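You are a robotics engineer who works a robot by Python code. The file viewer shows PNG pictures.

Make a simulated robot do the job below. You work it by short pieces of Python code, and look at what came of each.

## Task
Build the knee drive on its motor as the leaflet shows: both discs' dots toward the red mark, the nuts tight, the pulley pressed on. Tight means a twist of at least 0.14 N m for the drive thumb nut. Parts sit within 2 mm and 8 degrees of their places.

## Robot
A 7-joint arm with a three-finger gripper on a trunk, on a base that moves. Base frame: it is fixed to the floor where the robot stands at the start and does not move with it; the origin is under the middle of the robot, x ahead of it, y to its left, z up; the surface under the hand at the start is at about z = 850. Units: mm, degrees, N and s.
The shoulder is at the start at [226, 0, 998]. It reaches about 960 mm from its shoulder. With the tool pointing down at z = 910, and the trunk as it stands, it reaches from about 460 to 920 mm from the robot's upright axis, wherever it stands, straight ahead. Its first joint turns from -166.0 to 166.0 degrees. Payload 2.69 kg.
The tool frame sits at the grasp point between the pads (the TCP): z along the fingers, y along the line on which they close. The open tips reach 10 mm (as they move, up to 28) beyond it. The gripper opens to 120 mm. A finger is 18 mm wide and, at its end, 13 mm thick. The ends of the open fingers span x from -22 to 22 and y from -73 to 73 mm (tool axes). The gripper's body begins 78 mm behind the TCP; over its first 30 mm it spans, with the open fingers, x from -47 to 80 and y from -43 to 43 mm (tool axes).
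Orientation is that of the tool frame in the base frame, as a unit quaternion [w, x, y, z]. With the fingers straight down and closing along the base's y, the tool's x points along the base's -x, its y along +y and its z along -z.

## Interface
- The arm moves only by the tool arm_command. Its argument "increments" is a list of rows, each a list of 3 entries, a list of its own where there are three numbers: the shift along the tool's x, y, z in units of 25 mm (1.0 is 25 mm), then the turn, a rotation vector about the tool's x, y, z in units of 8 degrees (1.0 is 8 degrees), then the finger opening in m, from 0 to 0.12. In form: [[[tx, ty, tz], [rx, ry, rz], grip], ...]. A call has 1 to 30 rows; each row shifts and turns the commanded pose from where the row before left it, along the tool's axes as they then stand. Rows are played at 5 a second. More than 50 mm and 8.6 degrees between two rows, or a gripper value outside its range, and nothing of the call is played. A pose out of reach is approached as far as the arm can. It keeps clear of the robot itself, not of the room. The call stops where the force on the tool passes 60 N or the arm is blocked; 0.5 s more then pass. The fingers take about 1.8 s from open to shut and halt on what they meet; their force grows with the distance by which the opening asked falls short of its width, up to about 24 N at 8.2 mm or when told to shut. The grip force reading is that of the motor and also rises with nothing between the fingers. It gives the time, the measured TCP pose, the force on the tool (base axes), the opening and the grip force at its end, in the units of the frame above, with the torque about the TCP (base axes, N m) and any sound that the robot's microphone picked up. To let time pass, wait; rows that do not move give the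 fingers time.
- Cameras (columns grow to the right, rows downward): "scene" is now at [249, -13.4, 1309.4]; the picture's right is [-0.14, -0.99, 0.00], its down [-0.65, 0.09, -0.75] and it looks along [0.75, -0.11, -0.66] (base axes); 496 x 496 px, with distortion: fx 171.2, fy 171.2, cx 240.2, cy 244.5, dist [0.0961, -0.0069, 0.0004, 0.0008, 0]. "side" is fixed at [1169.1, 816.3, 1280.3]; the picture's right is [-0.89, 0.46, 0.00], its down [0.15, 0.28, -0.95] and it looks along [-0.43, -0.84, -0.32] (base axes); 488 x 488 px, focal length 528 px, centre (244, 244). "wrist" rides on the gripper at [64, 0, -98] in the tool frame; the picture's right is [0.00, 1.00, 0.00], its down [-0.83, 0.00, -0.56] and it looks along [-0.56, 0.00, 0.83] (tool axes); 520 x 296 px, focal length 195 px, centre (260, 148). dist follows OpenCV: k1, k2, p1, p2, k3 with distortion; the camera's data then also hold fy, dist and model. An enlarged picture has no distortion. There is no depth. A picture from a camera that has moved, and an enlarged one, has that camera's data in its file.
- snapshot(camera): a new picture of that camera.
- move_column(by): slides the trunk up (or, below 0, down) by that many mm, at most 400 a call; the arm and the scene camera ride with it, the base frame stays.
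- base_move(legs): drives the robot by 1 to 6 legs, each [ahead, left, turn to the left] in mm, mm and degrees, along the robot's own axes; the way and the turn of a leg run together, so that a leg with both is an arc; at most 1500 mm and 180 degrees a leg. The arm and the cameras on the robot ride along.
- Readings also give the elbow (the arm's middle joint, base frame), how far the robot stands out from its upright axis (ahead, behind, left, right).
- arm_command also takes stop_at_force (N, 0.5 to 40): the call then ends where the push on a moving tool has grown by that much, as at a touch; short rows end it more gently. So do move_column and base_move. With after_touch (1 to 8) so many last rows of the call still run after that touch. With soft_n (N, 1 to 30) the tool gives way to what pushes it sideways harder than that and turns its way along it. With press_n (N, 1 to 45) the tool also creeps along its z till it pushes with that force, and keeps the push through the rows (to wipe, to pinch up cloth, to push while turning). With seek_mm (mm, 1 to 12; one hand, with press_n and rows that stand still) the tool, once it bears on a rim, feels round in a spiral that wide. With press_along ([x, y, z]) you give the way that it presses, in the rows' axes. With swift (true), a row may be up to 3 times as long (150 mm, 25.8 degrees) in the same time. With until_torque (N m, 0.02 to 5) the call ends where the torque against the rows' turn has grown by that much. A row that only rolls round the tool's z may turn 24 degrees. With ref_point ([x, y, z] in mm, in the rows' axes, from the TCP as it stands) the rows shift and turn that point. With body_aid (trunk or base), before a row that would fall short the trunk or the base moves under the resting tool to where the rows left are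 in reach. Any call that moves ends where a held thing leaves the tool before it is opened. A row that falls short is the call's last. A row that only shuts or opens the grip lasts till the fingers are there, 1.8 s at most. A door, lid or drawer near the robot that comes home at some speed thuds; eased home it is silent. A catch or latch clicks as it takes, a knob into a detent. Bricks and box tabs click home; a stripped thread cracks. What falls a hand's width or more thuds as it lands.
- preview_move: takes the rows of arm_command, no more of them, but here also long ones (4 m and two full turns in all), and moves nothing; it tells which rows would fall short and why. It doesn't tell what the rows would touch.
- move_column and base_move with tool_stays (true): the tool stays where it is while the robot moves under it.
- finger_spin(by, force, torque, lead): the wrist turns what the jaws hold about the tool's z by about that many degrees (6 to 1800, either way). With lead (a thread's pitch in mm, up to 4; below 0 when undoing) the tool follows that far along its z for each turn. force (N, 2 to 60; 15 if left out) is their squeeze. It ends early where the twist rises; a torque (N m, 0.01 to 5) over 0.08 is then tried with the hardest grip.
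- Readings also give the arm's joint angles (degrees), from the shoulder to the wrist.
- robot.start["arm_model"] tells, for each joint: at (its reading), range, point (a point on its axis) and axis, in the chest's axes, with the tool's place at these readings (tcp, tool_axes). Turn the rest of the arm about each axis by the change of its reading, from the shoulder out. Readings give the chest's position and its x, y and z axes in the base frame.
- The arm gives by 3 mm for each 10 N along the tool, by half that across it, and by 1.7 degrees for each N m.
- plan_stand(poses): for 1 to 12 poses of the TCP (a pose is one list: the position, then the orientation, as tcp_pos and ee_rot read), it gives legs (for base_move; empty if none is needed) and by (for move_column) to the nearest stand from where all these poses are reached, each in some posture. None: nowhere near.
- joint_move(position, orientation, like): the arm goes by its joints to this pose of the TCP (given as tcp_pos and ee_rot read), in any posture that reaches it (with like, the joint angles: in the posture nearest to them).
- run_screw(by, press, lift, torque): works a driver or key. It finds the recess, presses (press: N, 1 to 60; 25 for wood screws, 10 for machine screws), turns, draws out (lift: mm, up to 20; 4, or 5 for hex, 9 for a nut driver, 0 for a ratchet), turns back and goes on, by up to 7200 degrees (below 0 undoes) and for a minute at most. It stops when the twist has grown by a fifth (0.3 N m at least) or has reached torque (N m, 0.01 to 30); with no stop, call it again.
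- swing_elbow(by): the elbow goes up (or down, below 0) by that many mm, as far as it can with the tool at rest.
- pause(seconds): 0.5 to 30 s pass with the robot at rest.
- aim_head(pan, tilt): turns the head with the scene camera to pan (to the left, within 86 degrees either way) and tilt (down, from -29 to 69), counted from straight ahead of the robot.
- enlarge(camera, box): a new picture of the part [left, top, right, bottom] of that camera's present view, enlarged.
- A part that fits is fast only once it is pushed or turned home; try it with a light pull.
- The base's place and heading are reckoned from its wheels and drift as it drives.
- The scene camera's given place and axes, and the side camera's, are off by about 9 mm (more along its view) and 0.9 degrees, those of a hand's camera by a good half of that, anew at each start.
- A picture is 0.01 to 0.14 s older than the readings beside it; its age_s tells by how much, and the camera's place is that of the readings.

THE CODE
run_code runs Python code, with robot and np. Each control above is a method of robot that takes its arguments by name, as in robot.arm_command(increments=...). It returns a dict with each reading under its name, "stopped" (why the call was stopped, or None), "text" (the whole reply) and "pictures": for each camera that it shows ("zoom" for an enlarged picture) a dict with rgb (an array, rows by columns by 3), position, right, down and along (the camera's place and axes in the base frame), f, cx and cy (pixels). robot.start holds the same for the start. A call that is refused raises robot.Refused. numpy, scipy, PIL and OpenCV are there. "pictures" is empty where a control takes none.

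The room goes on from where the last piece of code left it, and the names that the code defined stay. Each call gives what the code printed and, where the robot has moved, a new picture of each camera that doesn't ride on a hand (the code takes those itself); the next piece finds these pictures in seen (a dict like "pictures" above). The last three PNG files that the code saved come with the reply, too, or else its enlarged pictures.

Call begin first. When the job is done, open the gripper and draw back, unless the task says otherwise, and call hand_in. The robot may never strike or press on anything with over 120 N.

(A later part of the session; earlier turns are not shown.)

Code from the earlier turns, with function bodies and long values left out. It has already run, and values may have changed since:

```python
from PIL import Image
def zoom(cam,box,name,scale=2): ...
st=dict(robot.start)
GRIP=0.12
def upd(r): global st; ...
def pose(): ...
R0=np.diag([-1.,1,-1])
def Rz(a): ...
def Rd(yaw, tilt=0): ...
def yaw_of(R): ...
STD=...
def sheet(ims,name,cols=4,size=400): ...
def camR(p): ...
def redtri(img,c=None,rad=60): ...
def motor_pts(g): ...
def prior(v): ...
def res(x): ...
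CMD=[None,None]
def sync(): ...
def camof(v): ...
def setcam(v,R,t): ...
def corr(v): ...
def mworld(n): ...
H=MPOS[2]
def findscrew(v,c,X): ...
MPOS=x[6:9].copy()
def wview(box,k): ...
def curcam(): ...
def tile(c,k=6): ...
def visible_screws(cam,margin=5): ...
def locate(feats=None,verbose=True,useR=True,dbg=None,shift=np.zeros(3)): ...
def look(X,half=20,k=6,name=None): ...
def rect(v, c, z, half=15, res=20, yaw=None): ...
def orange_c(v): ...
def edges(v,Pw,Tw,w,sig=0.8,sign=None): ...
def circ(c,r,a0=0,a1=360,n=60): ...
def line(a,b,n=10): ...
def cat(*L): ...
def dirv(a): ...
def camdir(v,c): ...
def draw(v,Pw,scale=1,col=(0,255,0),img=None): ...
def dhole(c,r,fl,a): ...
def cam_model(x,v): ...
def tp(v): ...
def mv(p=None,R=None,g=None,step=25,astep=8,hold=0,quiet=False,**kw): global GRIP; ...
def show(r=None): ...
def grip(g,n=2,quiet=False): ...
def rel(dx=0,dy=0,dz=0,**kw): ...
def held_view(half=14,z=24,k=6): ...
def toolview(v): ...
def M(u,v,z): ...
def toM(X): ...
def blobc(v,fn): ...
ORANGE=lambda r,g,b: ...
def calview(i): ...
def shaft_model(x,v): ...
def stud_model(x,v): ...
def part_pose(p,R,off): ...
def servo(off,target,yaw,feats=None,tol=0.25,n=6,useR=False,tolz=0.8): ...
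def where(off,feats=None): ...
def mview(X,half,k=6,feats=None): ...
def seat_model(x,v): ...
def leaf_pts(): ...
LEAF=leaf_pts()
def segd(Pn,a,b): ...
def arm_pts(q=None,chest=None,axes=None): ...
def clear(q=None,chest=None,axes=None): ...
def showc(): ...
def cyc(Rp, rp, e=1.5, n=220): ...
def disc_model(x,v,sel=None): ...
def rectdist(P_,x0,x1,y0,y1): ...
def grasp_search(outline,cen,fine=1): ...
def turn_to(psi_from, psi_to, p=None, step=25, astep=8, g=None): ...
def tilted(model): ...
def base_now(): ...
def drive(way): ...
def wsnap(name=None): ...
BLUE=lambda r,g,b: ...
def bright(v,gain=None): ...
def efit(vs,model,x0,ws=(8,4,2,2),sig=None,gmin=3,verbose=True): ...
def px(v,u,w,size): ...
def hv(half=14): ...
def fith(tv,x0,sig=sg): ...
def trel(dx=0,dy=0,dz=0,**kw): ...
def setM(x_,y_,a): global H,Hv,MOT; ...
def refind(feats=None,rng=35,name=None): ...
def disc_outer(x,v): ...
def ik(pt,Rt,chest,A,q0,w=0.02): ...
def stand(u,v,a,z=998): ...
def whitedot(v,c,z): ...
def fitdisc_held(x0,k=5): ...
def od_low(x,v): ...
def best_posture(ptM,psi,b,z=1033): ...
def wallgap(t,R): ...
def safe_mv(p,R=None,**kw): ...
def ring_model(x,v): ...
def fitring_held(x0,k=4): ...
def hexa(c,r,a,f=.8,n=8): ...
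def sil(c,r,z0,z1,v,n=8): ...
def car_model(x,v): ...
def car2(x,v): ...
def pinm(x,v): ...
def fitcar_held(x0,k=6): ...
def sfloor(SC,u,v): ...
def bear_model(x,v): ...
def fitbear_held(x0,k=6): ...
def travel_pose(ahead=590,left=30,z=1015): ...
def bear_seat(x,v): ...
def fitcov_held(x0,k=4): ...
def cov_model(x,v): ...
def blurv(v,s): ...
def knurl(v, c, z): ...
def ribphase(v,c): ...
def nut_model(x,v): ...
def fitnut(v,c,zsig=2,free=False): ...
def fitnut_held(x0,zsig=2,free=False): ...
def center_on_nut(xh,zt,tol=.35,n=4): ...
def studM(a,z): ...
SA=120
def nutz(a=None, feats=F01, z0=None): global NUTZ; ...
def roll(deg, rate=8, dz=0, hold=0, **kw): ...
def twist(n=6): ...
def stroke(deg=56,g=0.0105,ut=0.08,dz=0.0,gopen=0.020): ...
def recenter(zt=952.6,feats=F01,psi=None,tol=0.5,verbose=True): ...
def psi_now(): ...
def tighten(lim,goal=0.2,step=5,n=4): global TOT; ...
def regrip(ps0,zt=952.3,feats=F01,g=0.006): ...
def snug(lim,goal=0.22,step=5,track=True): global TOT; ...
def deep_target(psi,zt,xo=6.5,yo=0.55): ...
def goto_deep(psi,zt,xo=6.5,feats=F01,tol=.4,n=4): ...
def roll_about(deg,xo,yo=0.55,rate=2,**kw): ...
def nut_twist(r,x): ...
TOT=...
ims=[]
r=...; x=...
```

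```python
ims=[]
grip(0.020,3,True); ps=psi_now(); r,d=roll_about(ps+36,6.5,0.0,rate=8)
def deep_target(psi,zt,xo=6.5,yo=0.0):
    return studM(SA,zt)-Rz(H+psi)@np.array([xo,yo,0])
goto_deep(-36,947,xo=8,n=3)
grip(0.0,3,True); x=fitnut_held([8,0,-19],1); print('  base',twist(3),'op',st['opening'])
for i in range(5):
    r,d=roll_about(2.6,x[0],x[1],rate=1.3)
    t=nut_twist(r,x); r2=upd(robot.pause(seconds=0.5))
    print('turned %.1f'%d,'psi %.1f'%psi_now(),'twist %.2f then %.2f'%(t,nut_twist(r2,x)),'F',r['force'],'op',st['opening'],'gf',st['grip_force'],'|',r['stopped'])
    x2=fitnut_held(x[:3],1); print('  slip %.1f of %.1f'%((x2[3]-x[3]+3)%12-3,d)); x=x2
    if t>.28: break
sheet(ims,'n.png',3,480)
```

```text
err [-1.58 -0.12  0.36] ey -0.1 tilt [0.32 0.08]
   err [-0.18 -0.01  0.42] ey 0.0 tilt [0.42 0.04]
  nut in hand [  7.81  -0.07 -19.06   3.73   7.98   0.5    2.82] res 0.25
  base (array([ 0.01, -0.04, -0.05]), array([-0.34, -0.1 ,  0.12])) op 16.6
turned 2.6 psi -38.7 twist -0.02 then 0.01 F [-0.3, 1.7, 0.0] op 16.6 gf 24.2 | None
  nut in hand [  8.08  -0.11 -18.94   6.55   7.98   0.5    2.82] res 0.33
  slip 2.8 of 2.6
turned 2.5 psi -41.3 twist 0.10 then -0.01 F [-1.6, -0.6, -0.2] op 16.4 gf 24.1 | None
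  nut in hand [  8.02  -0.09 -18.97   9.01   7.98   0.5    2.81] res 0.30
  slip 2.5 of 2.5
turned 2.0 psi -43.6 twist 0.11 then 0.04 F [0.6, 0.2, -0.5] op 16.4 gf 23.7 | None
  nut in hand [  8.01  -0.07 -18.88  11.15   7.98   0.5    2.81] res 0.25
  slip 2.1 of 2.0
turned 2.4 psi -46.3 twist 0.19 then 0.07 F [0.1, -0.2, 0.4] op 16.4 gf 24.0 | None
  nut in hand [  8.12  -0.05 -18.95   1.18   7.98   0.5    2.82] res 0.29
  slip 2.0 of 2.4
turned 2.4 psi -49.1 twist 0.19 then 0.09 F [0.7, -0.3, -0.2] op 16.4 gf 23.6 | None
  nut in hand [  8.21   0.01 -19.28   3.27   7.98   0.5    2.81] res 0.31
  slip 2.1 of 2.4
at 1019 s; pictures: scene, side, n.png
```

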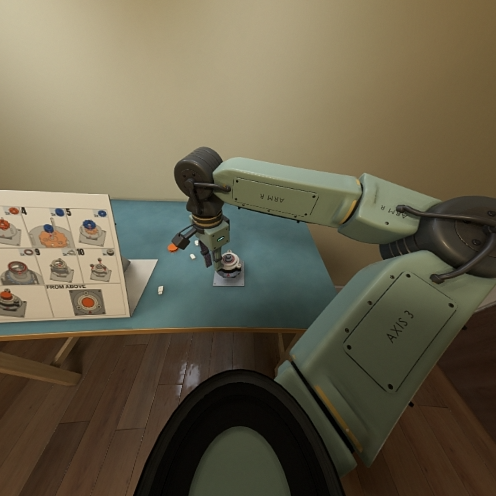

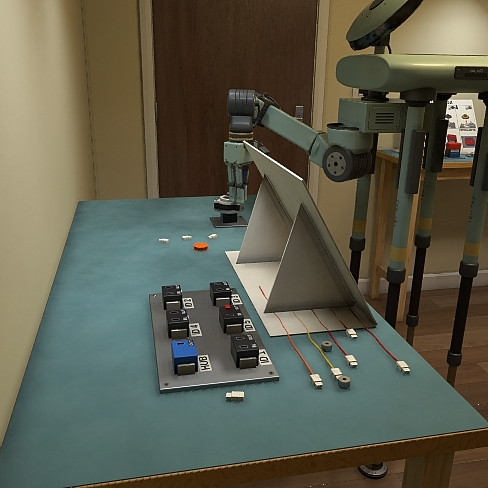

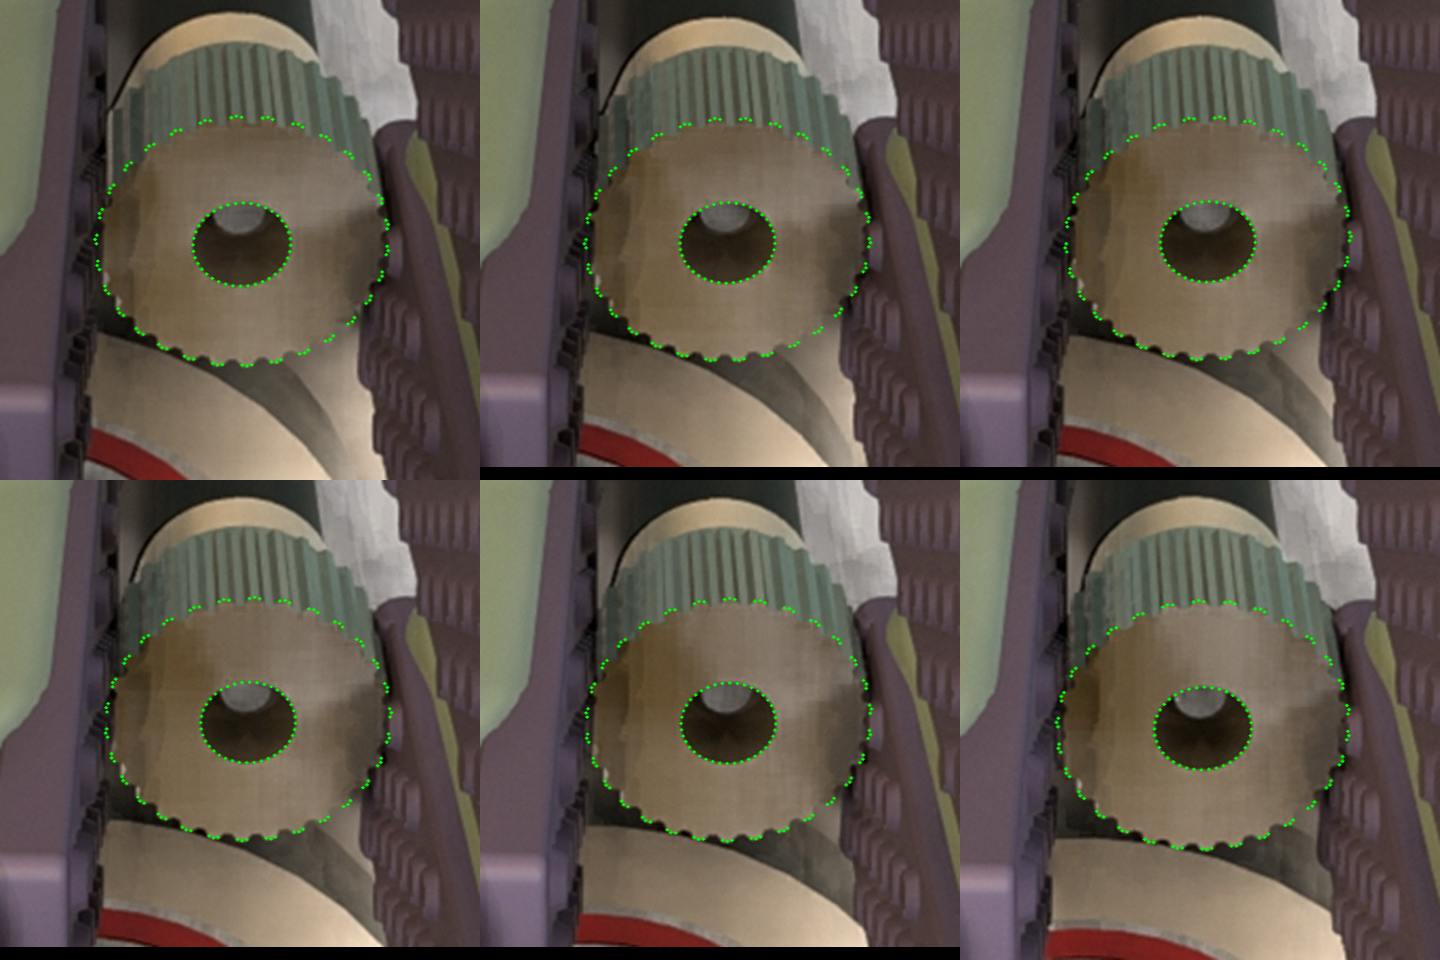

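```python
ims=[]
grip(0.019,3,True); roll_about(-6,8,0,rate=6); mv(CMD[0]+[0,0,7],step=3,hold=2,quiet=True)
goto_deep(-44,953.5,xo=0,n=2)
goto_deep(-44,952.8,xo=0,n=3,tol=.3)
grip(0.0,3,True); x=fitnut_held([0,0.5,-24.9],1); print('  base',twist(3),'op',st['opening'])
hist=[]
for i in range(5):
    r,d=roll_about(4,x[0],x[1],rate=2)
    t=nut_twist(r,x); r2=upd(robot.pause(seconds=0.5)); hist.append(t)
    print('turned %.1f'%d,'psi %.1f'%psi_now(),'twist %.2f then %.2f'%(t,nut_twist(r2,x)),'F',r['force'],'op',st['opening'],'gf',st['grip_force'],'|',r['stopped'])
    x2=fitnut_held(x[:3],1); print('  slip %.1f of %.1f'%((x2[3]-x[3]+3)%12-3,d)); x=x2
    if t>.27 or (len(hist)>1 and np.mean(hist[-2:])>.235): break
sheet(ims,'n.png',3,480)
```

```text
err [ 8.49  0.64 -1.21] ey -0.8 tilt [0.39 0.23]
   err [ 0.07  0.05 -0.02] ey -0.8 tilt [0.46 0.25]
   err [ 0.07  0.04 -0.72] ey -0.8 tilt [0.46 0.25]
   err [0.29 0.01 0.3 ] ey -0.8 tilt [0.49 0.18]
  nut in hand [  0.19   0.55 -24.64   9.39   7.98   0.5    2.83] res 0.24
  base (array([-0.06,  0.05, -0.02]), array([-2.17, -1.49,  0.01])) op 15.4
turned 3.5 psi -47.1 twist 0.12 then 0.06 F [-3.0, -3.7, 0.3] op 15.4 gf 24.5 | None
  nut in hand [  0.24   0.57 -24.69   0.98   7.98   0.5    2.83] res 0.34
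  slip 3.6 of 3.5
turned 3.5 psi -50.7 twist 0.15 then 0.11 F [-2.8, -1.6, 0.0] op 15.4 gf 24.2 | None
  nut in hand [  0.31   0.57 -24.7    4.05   7.98   0.5    2.83] res 0.26
  slip 3.1 of 3.5
turned 3.8 psi -54.8 twist 0.20 then 0.07 F [-3.0, -1.7, 0.6] op 15.8 gf 24.1 | None
  nut in hand [  0.39   0.58 -24.62   7.27   7.98   0.5    2.82] res 0.27
  slip 3.2 of 3.8
turned 3.9 psi -58.9 twist 0.18 then 0.09 F [-4.0, -1.6, 0.2] op 15.8 gf 24.3 | None
  nut in hand [  0.8    0.62 -25.19  10.76   7.98   0.5    2.83] res 0.30
  slip 3.5 of 3.9
turned 3.7 psi -62.9 twist 0.17 then 0.10 F [-2.6, 0.7, -0.3] op 15.8 gf 23.6 | None
  nut in hand [  0.65   0.59 -24.69   1.84   7.98   0.5    2.82] res 0.35
  slip 3.1 of 3.7
at 1033 s; pictures: scene, side, n.png
```

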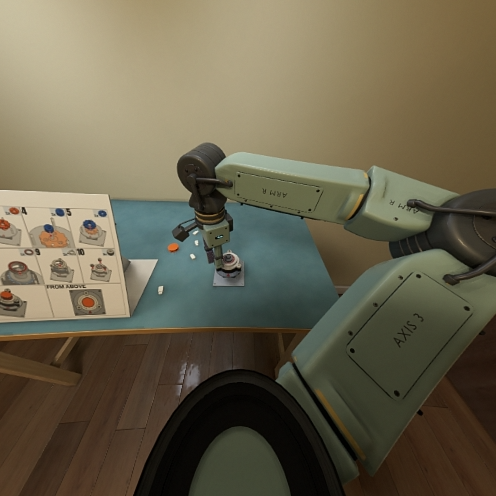

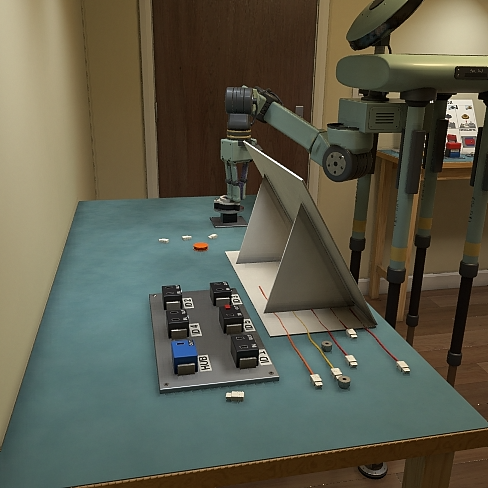

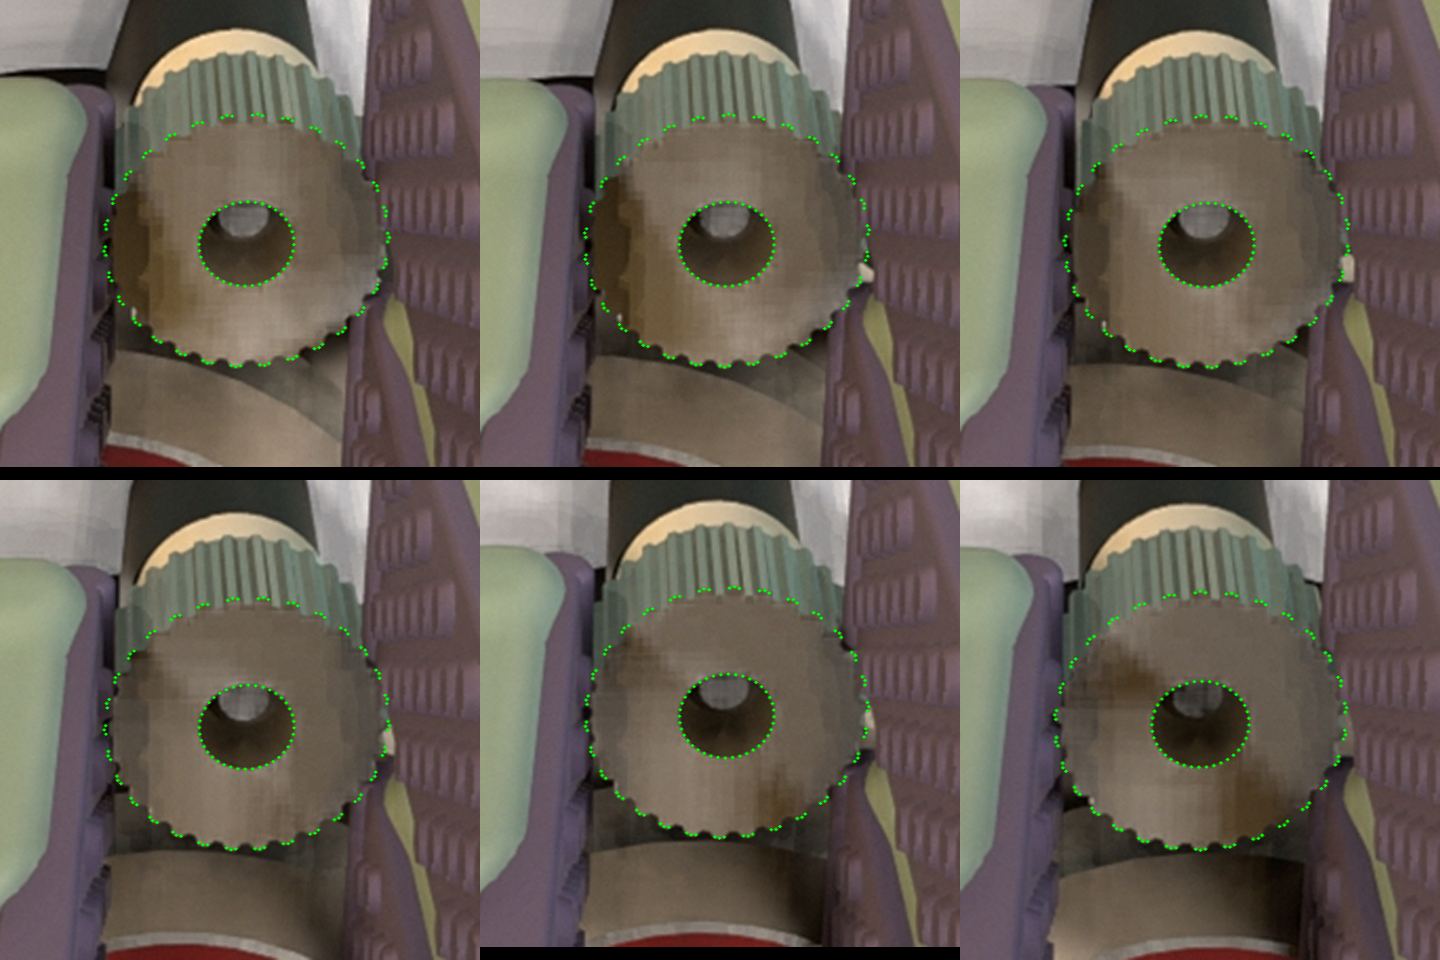

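```python
grip(0.020,3,True); mv(CMD[0]+[0,0,25],step=8,quiet=True); mv(CMD[0]+[0,0,30],hold=2)
zoom('side',[208,175,252,219],'s.png')
zoom('side',[295,310,385,400],'s2.png')
```

```text
p [ 558.8 -446.9 1006.9] yaw -76.51 z [ 0.3 -0.1] F [-0.03, -0.15, 0.45] T [0.02, 0.02, 0.02] op 19.7 gf 0.0 stop 
at 1037 s; pictures: scene, side, s.png, s2.png
```

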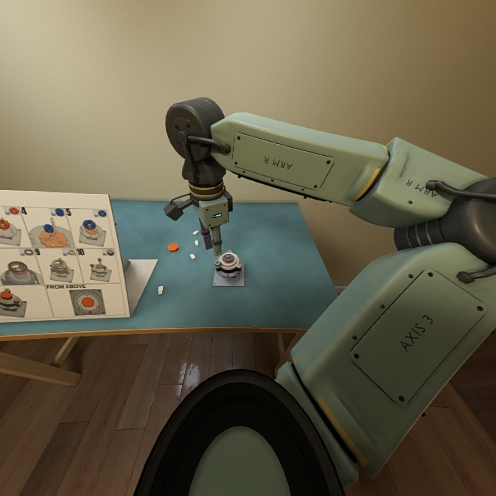

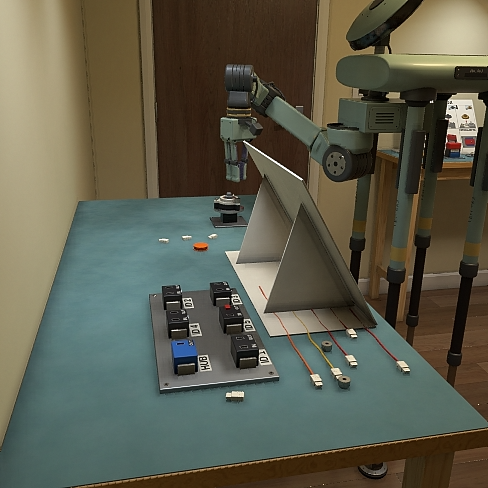

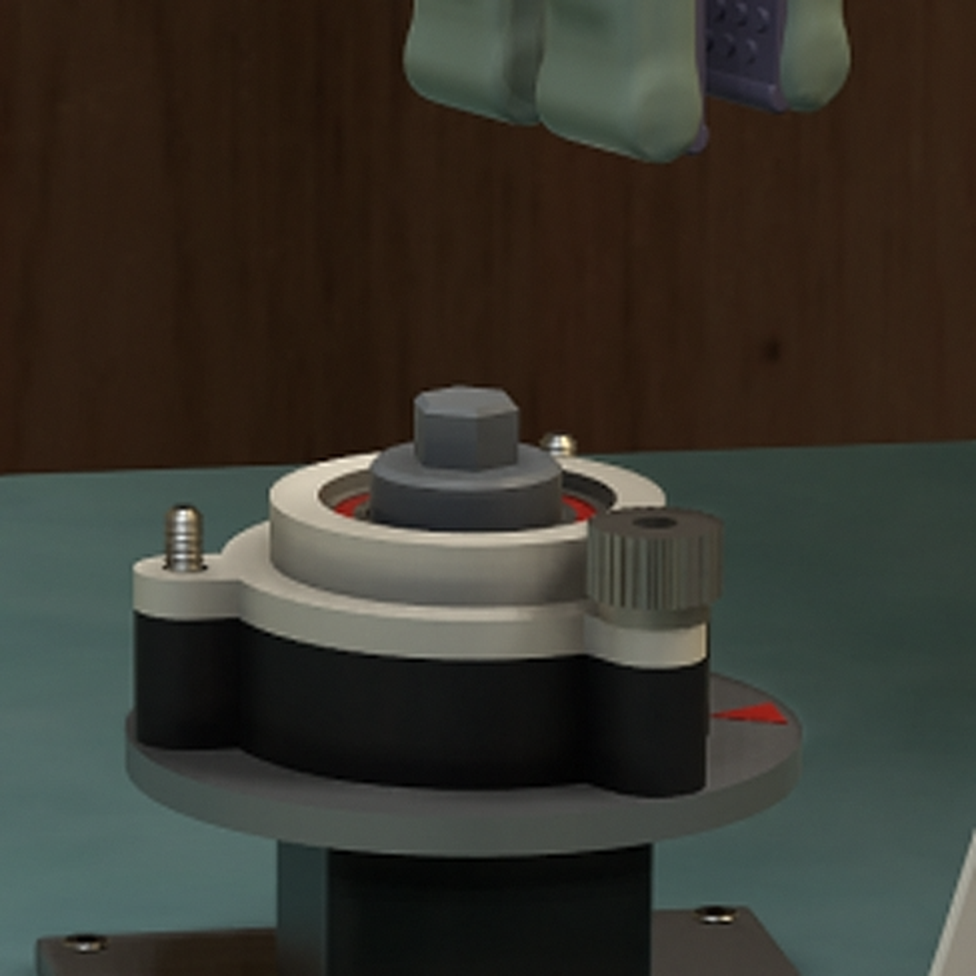

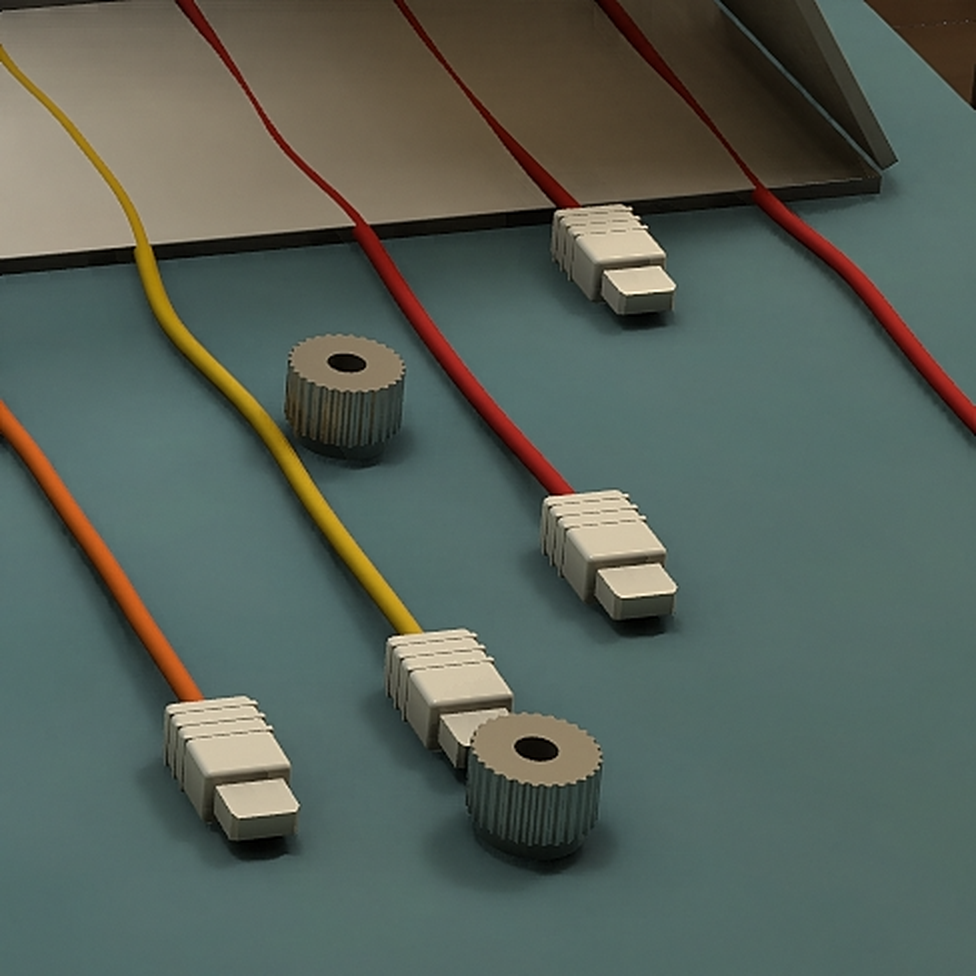

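```python
sync(); r=turn_to(psi_now(),0,travel_pose()); showc()
drive([(-755,-30,0)]); showc()
for vv in (100,250,400,550,700,800):
    ch,A=stand(-755,vv,0,st['chest position'][2]); print(vv,clear(np.array(st['joint angles']),ch,A.T).round())
```

```text
p [ 573.2 -484.2 1014.8] yaw -13.55 z [-0.1  0.5] F [-0.2, 0.4, -1.0] T [-0.01, -0.02, 0.04] op 19.7 gf 0.0 stop 
clear upper,fore,hand,fingers,cam [391. 282. 249. 249. 249.] elbow M [-156. -308. 1131.] q [57.9, 107.0, -60.9, 116.6, -60.3, 106.3, -112.9]
base [-751.84  -29.21   -0.51] tcp M [-162.77   -1.02 1014.4 ] op 19.7 0.1 None
clear upper,fore,hand,fingers,cam [506. 336. 288. 263. 293.] elbow M [-323. -306. 1131.] q [57.9, 107.0, -60.9, 116.6, -60.3, 106.3, -112.8]
100 [446. 255. 187. 146. 195.]
250 [385. 229. 151.  97. 161.]
400 [326. 229. 151.  97. 161.]
550 [306. 229. 151.  97. 161.]
700 [306. 234. 160. 110. 169.]
800 [306. 253. 214. 181. 221.]
at 1041 s; pictures: scene, side
```

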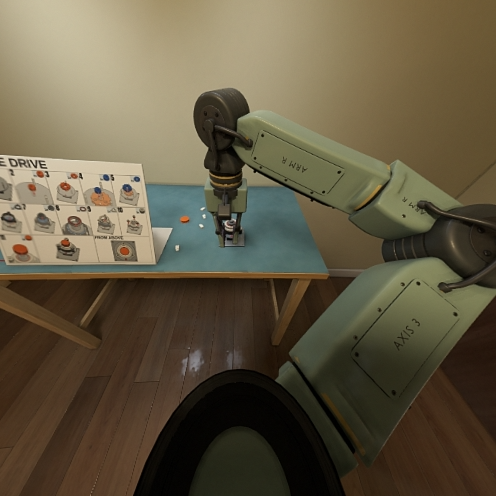

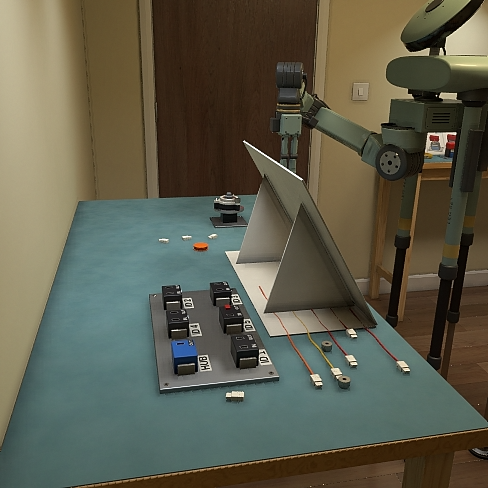

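```python
print('LEAF',LEAF.shape,LEAF.min(0),LEAF.max(0))
qn=np.array(st['joint angles'],float)
for b in [(-755,800,0),(-755,950,0),(-755,1050,0),(-700,1050,0),(-650,1100,0),(-600,1100,-15)]:
    ch,A=stand(*b,st['chest position'][2])
    for pt,psi in (((-2,813,881),-270),((-2,813,881),-90),((-14,700,882),-90),((-14,700,882),0)):
        q0=qn.copy(); q0[6]=np.clip(-110-psi,-170,170)
        q,e=ik(M(*pt),Rd(H+psi),ch,A,q0,.01)
        print(b,pt,psi,'e %.1f'%e,clear(q,ch,A.T).round(),q.round())
```

```text
LEAF (1625, 3) [-133.  243.  851.] [  56.  680. 1121.]
(-755, 800, 0) (-2, 813, 881) -270 e 0.0 [216.  89. 133. 145.  72.] [ 47.  98. -81.  95. -82.  98. 139.]
(-755, 800, 0) (-2, 813, 881) -90 e 0.0 [216.  89. 133. 145. 141.] [ 47.  98. -81.  95. -82.  98. -41.]
(-755, 800, 0) (-14, 700, 882) -90 e 0.0 [263.  37.  20.  51.  42.] [ 59.  97. -80.  95. -82.  99. -53.]
(-755, 800, 0) (-14, 700, 882) 0 e 0.0 [263.  37.  20.  51.  20.] [  59.   97.  -80.   95.  -82.   99. -143.]
(-755, 950, 0) (-2, 813, 881) -270 e 0.0 [268. 117. 133. 145.  72.] [ 60.  97. -81.  91. -83.  99. 122.]
(-755, 950, 0) (-2, 813, 881) -90 e 0.0 [268. 117. 133. 145. 141.] [ 60.  97. -81.  91. -83.  99. -58.]
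(-755, 950, 0) (-14, 700, 882) -90 e 0.0 [303.  37.  20.  51.  42.] [ 68.  97. -81.  84. -84.  99. -73.]
(-755, 950, 0) (-14, 700, 882) 0 e 0.0 [303.  37.  20.  51.  20.] [  68.   97.  -81.   84.  -84.   99. -163.]
(-755, 1050, 0) (-2, 813, 881) -270 e 0.0 [298. 131. 133. 145.  72.] [ 66.  97. -82.  82. -84.  99. 108.]
(-755, 1050, 0) (-2, 813, 881) -90 e 0.0 [298. 131. 133. 145. 141.] [ 66.  97. -82.  82. -84.  99. -72.]
(-755, 1050, 0) (-14, 700, 882) -90 e 0.0 [313.  37.  20.  51.  42.] [ 69.  97. -83.  69. -86.  99. -89.]
(-755, 1050, 0) (-14, 700, 882) 0 e 18.3 [313.  52.  33.  53.  34.] [  70.   95.  -80.   74.  -90.  100. -172.]
(-700, 1050, 0) (-2, 813, 881) -270 e 0.0 [285. 128. 133. 145.  72.] [ 74.  96. -80.  95. -83. 100. 112.]
(-700, 1050, 0) (-2, 813, 881) -90 e 0.0 [285. 128. 133. 145. 141.] [ 74.  96. -80.  95. -83. 100. -68.]
(-700, 1050, 0) (-14, 700, 882) -90 e 0.0 [308.  37.  20.  51.  42.] [ 79.  96. -81.  82. -85. 100. -85.]
(-700, 1050, 0) (-14, 700, 882) 0 e 8.9 [296.  43.  27.  52.  27.] [  78.   92.  -77.   84.  -90.  103. -172.]
(-650, 1100, 0) (-2, 813, 881) -270 e 0.0 [294. 131. 133. 145.  72.] [ 84.  95. -78.  99. -84. 101. 106.]
(-650, 1100, 0) (-2, 813, 881) -90 e 0.0 [294. 131. 133. 145. 141.] [ 84.  95. -78.  99. -84. 101. -74.]
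(-650, 1100, 0) (-14, 700, 882) -90 e 0.0 [310.  37.  20.  51.  42.] [ 86.  96. -80.  84. -85. 100. -92.]
(-650, 1100, 0) (-14, 700, 882) 0 e 26.5 [306.  56.  40.  58.  41.] [  87.   93.  -77.   89.  -90.  102. -172.]
(-600, 1100, -15) (-2, 813, 881) -270 e 0.0 [269. 122. 133. 145.  72.] [ 72.  94. -76. 113. -81. 101. 117.]
(-600, 1100, -15) (-2, 813, 881) -90 e 0.0 [269. 122. 133. 145. 141.] [ 72.  94. -76. 113. -81. 101. -63.]
(-600, 1100, -15) (-14, 700, 882) -90 e 0.0 [301.  37.  20.  51.  42.] [ 78.  94. -78. 101. -83. 101. -81.]
(-600, 1100, -15) (-14, 700, 882) 0 e 0.0 [300.  37.  20.  51.  20.] [  78.   94.  -78.  101.  -83.  101. -171.]
at 1041 s; pictures: none, as the robot has not moved
```

```python
MPOS_HOME=MPOS.copy()
drive([(-755,1000,0)]); showc()
ok=safe_mv(M(-40,880,1010),Rd(H-90)); 
wsnap('w.png')
```

```text
base [-745.19  997.49   -0.21] tcp M [-153.63 1025.16 1014.9 ] op 19.7 0.0 None
clear upper,fore,hand,fingers,cam [302. 292. 373. 356. 377.] elbow M [-315.  722. 1132.] q [57.9, 107.0, -60.9, 116.6, -60.3, 106.3, -112.8]
p [ 737.2  384.4 1009.2] yaw -103.65 z [-0.4  0.1] F [-0.4, 0.0, -0.7] T [-0.01, 0.0, 0.0] op 19.7 gf 0.1 stop 
clear upper,fore,hand,fingers,cam [354. 233. 204. 200. 206.] elbow M [-354.  715. 1172.] q [65.0, 115.3, -78.0, 93.3, -63.5, 99.7, -57.0]
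at 1053 s; pictures: scene, side, w.png
```

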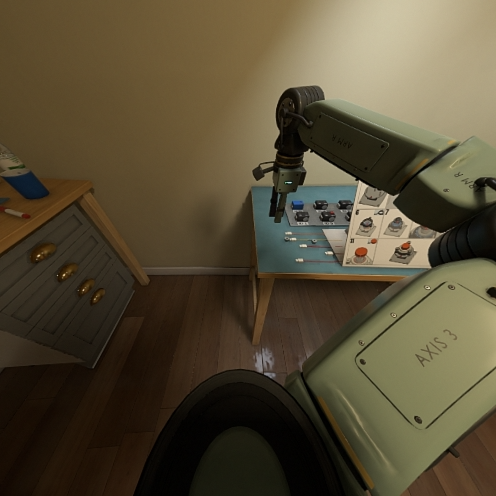

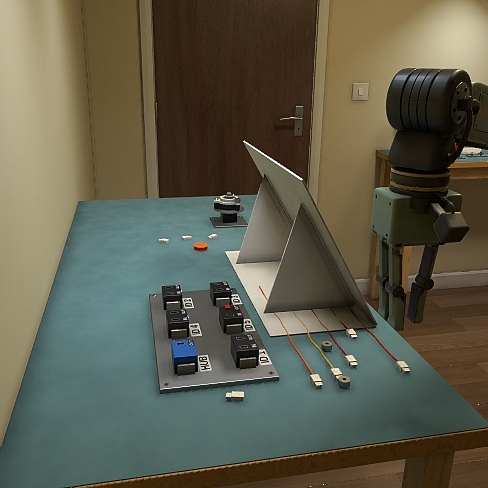

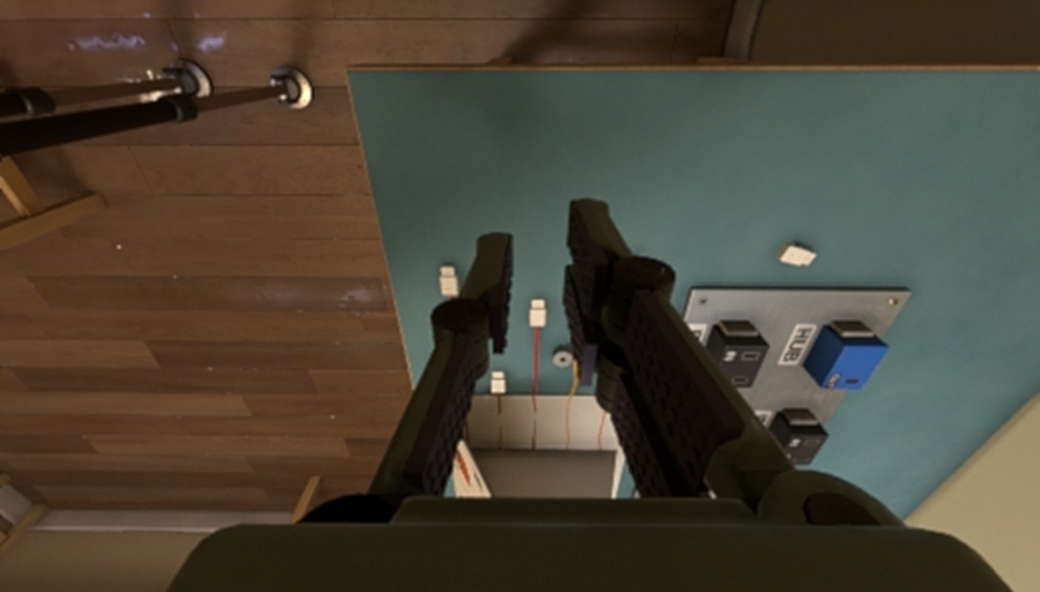

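```python
grip(0.09,2,True)
ok=safe_mv(M(-10,800,960),Rd(H-90))
v=look(M(-10,760,855),95,5); VL1=v
im=rect(bright(v),M(-10,760,0),853,90,6); Image.fromarray(im).save('r.png')
wsnap('w.png')
```

```text
p [746.8 299.5 960.3] yaw -103.65 z [-0.2  0. ] F [-0.9, -0.4, 0.6] T [0.01, -0.01, -0.05] op 90.5 gf 0.1 stop 
clear upper,fore,hand,fingers,cam [335. 144. 119. 119. 119.] elbow M [-354.  698. 1136.] q [66.4, 109.7, -83.2, 86.2, -70.6, 97.8, -68.0]
at 1057 s; pictures: scene, side, r.png, w.png
```

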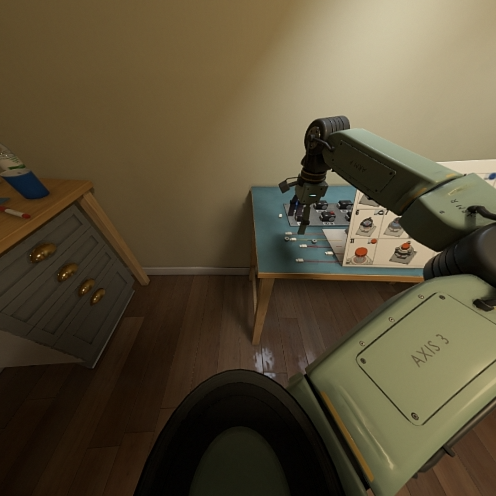

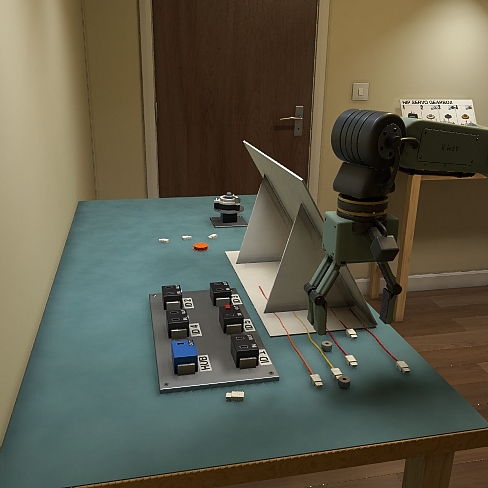

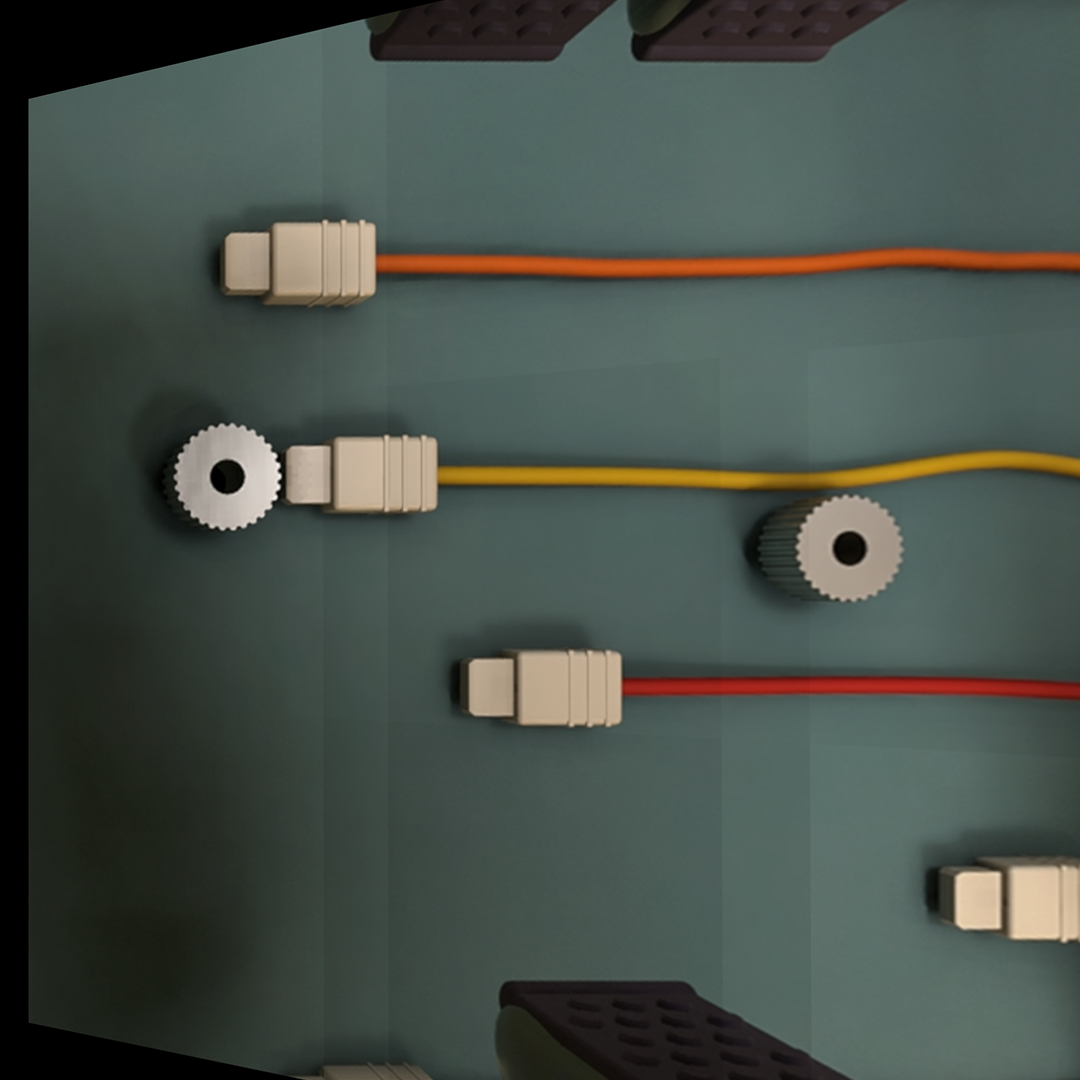

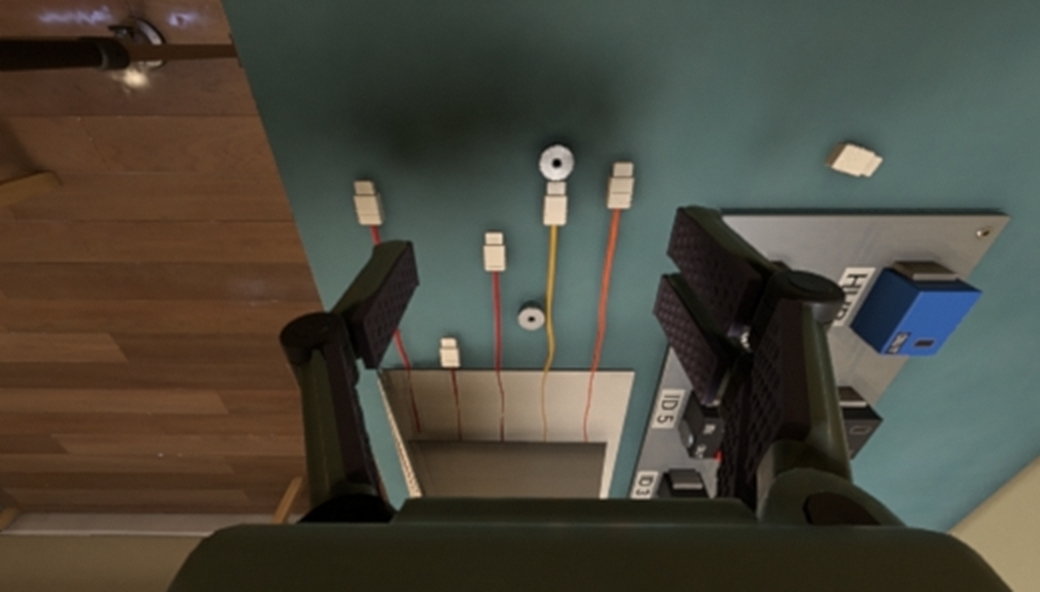

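```python
ims=[]
def nut_on_table(uv,name=None):
    X=M(uv[0],uv[1],862.3); v=bright(look(X,16,6)); x,sc=fitnut(v,X,1.0); ims.append(draw(v,nut_model(x,v)[0],2)); print('nut',toM(x[:3]),'res %.2f'%sc); return x[:3]
N2=nut_on_table((0,814.4)); N1=nut_on_table((-11.2,715))
PSI=-82
ok=safe_mv(np.r_[N2[:2],925],Rd(H+PSI),g=0.022,hold=8)
p,R=pose(); xh=(R@R0).T@(np.r_[N2[:2],862.3]-p); x=fitnut_held(xh,1.5)
trel(x[0]+.3,x[1]-.3,x[2]+34,quiet=True,hold=3,step=10); x=fitnut_held([-.3,.3,-34],1)
x=center_on_nut(x,-34)
sheet(ims,'n.png',3,480); wsnap('w.png'); zoom('side',[295,330,385,420],'s2.png')
```

```text
nut [ -0.41 814.99 864.14] res 0.11
nut [-11.66 715.53 862.52] res 0.10
p [758.7 311.8 925.4] yaw -95.91 z [-0.2  0.1] F [-0.16, -0.08, -0.12] T [-0.02, -0.01, -0.03] op 22.2 gf 0.0 stop 
clear upper,fore,hand,fingers,cam [315. 138. 134. 139. 137.] elbow M [-342.  698. 1118.] q [64.5, 106.8, -85.1, 87.8, -73.3, 95.5, -73.3]
  nut in hand [ -0.23   1.13 -62.19   4.67   7.98   0.5    2.74] res 0.10
  nut in hand [  0.45  -0.87 -34.56   4.63   7.98   0.5    2.77] res 0.16
  nut in hand [ -0.64   0.42 -33.65   4.68   7.98   0.5    2.77] res 0.17
at 1061 s; pictures: scene, side, n.png, w.png, s2.png
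```

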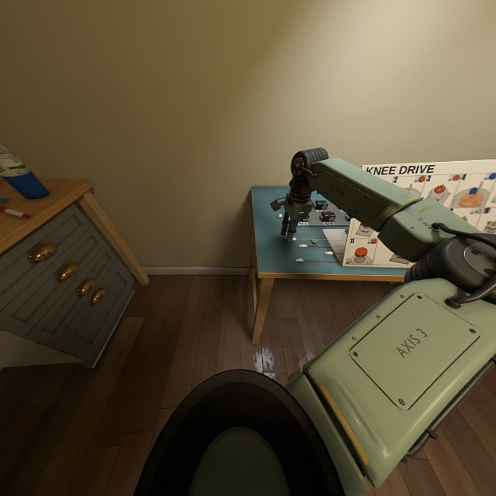

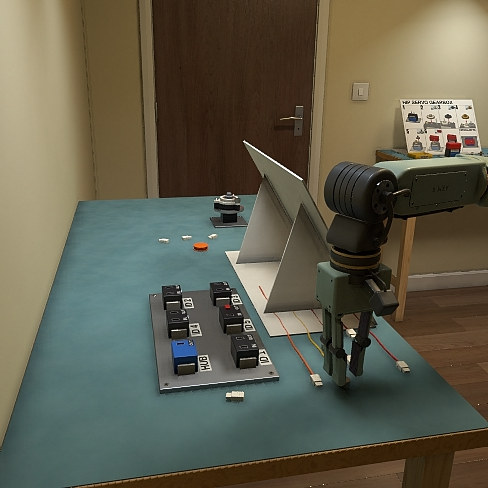

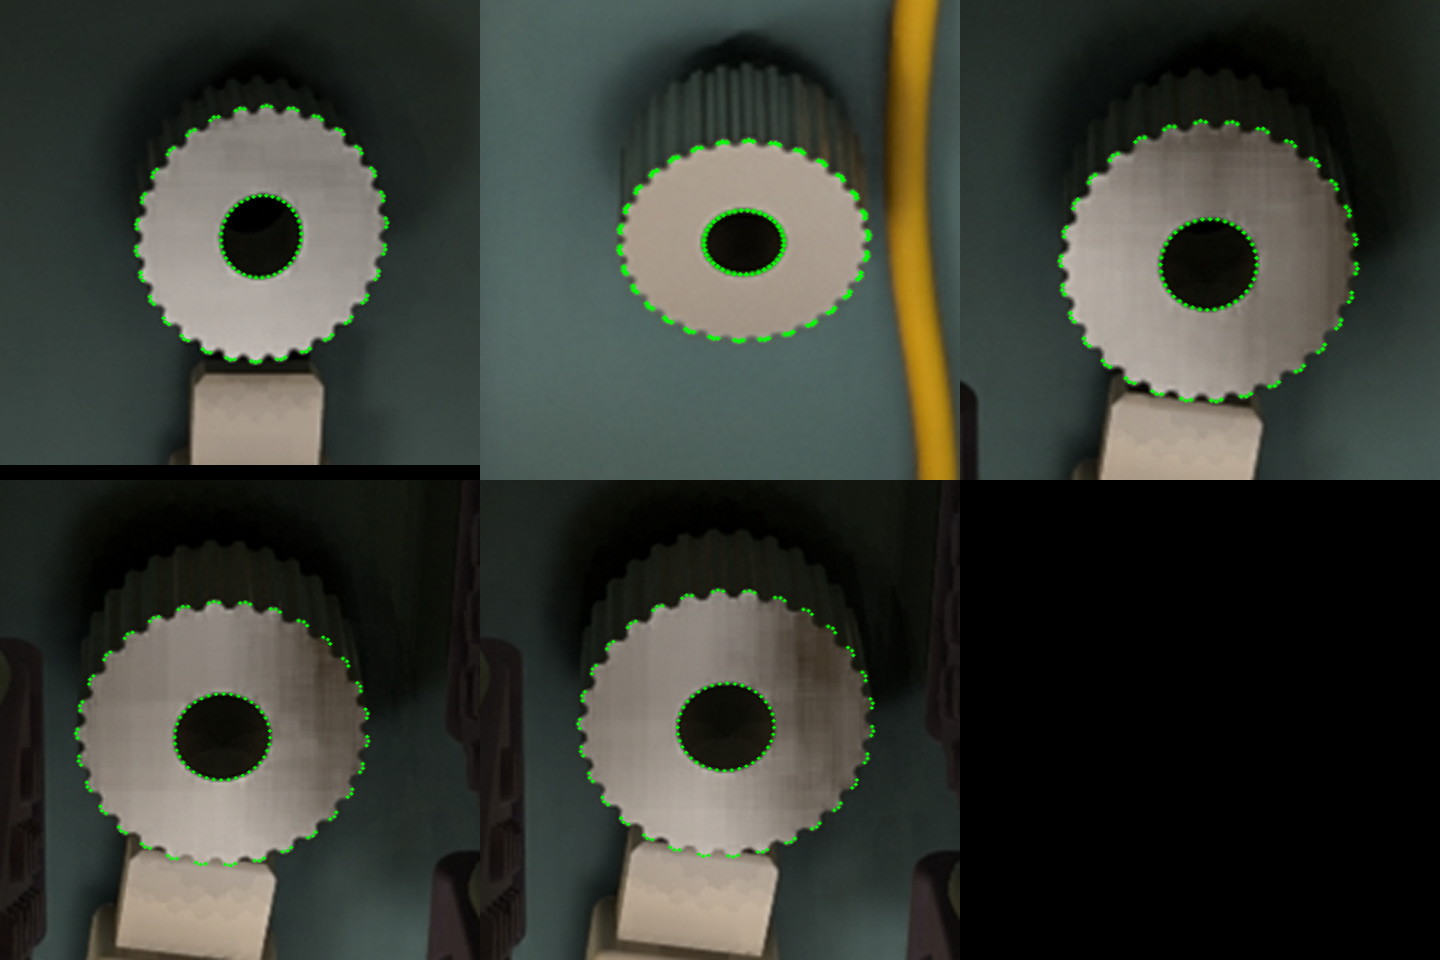

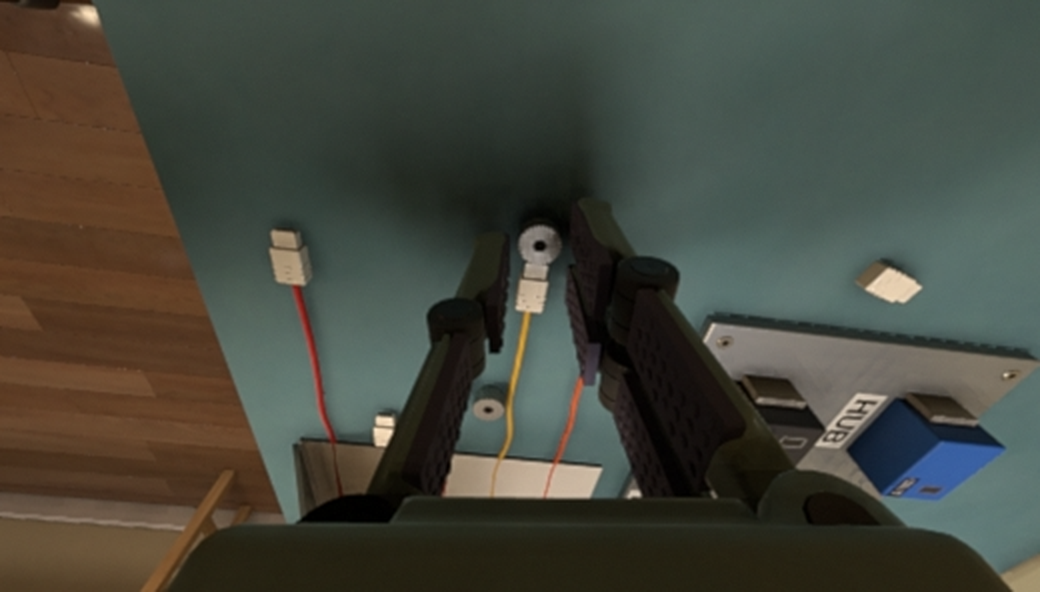

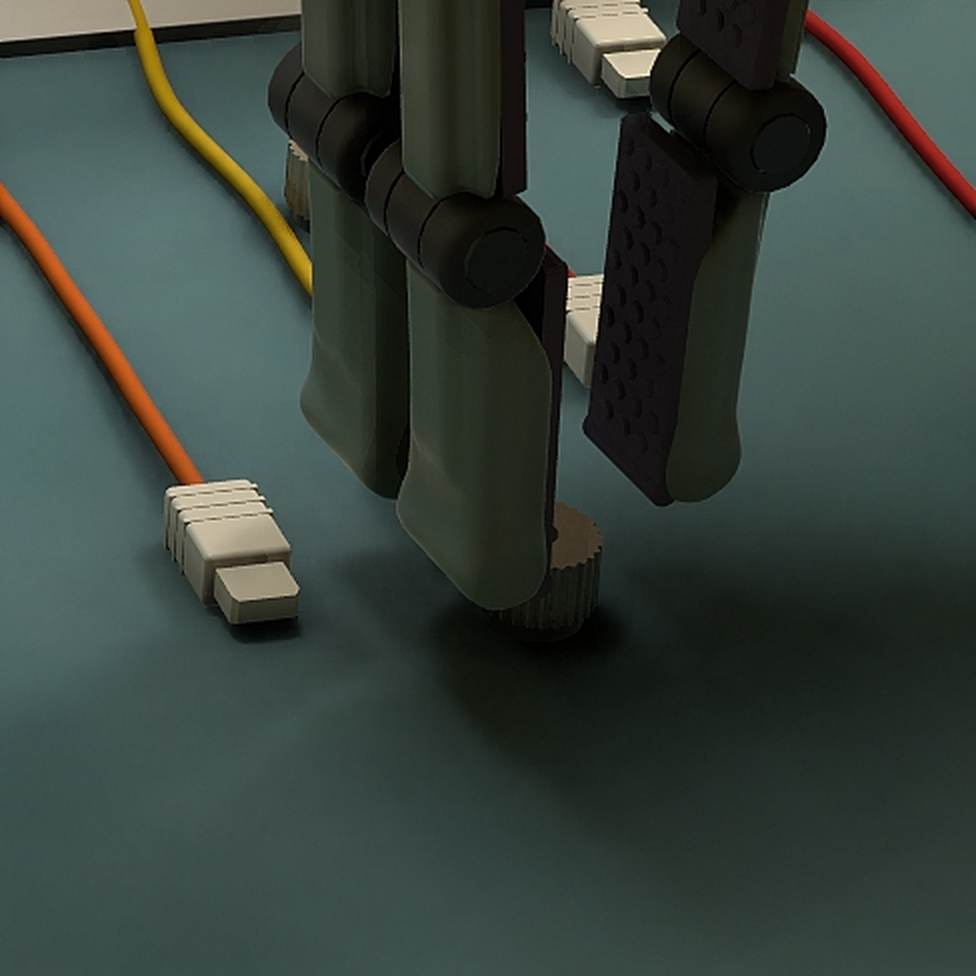

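```python
ims=[]
grip(0.0205,4,True)
r=mv(CMD[0]+[0,0,-14.0],step=2.5,hold=2,stop_at_force=3)
x=fitnut_held([-.3,.3,-19.6],1)
if not r['stopped']:
    x=center_on_nut(x,-19.4,tol=.5,n=2)
    grip(0.0105,3); x=fitnut_held(x[:3],1)
    mv(CMD[0]+[0,0,3],step=1.5,hold=2); x=fitnut_held(x[:3],1)
sheet(ims,'n.png',3,480); zoom('side',[295,330,385,420],'s2.png')
```

```text
p [758.  311.  882.2] yaw -95.91 z [-0.2  0.1] F [-0.16, -0.24, -0.44] T [0.01, 0.01, 0.01] op 20.6 gf 0.0 stop 
  nut in hand [ -1.37   0.66 -20.55   4.62   7.98   0.5    2.78] res 0.13
  nut in hand [  0.1    0.41 -19.12   4.61   7.98   0.5    2.77] res 0.17
p [758.7 312.1 880.8] yaw -95.91 z [-0.2  0.1] F [0.06, -0.14, 0.11] T [-0.01, 0.01, 0.01] op 15.4 gf 11.4 stop 
  nut in hand [ -0.3    0.43 -19.     0.3    7.98   0.5    2.79] res 0.37
p [759.7 313.3 884.4] yaw -95.91 z [-0.2  0.1] F [0.18, 0.13, -0.37] T [0.02, 0.01, -0.02] op 15.4 gf 11.2 stop 
  nut in hand [ -0.33   0.43 -18.95   0.35   7.98   0.5    2.79] res 0.32
at 1067 s; pictures: scene, side, n.png, s2.png
```

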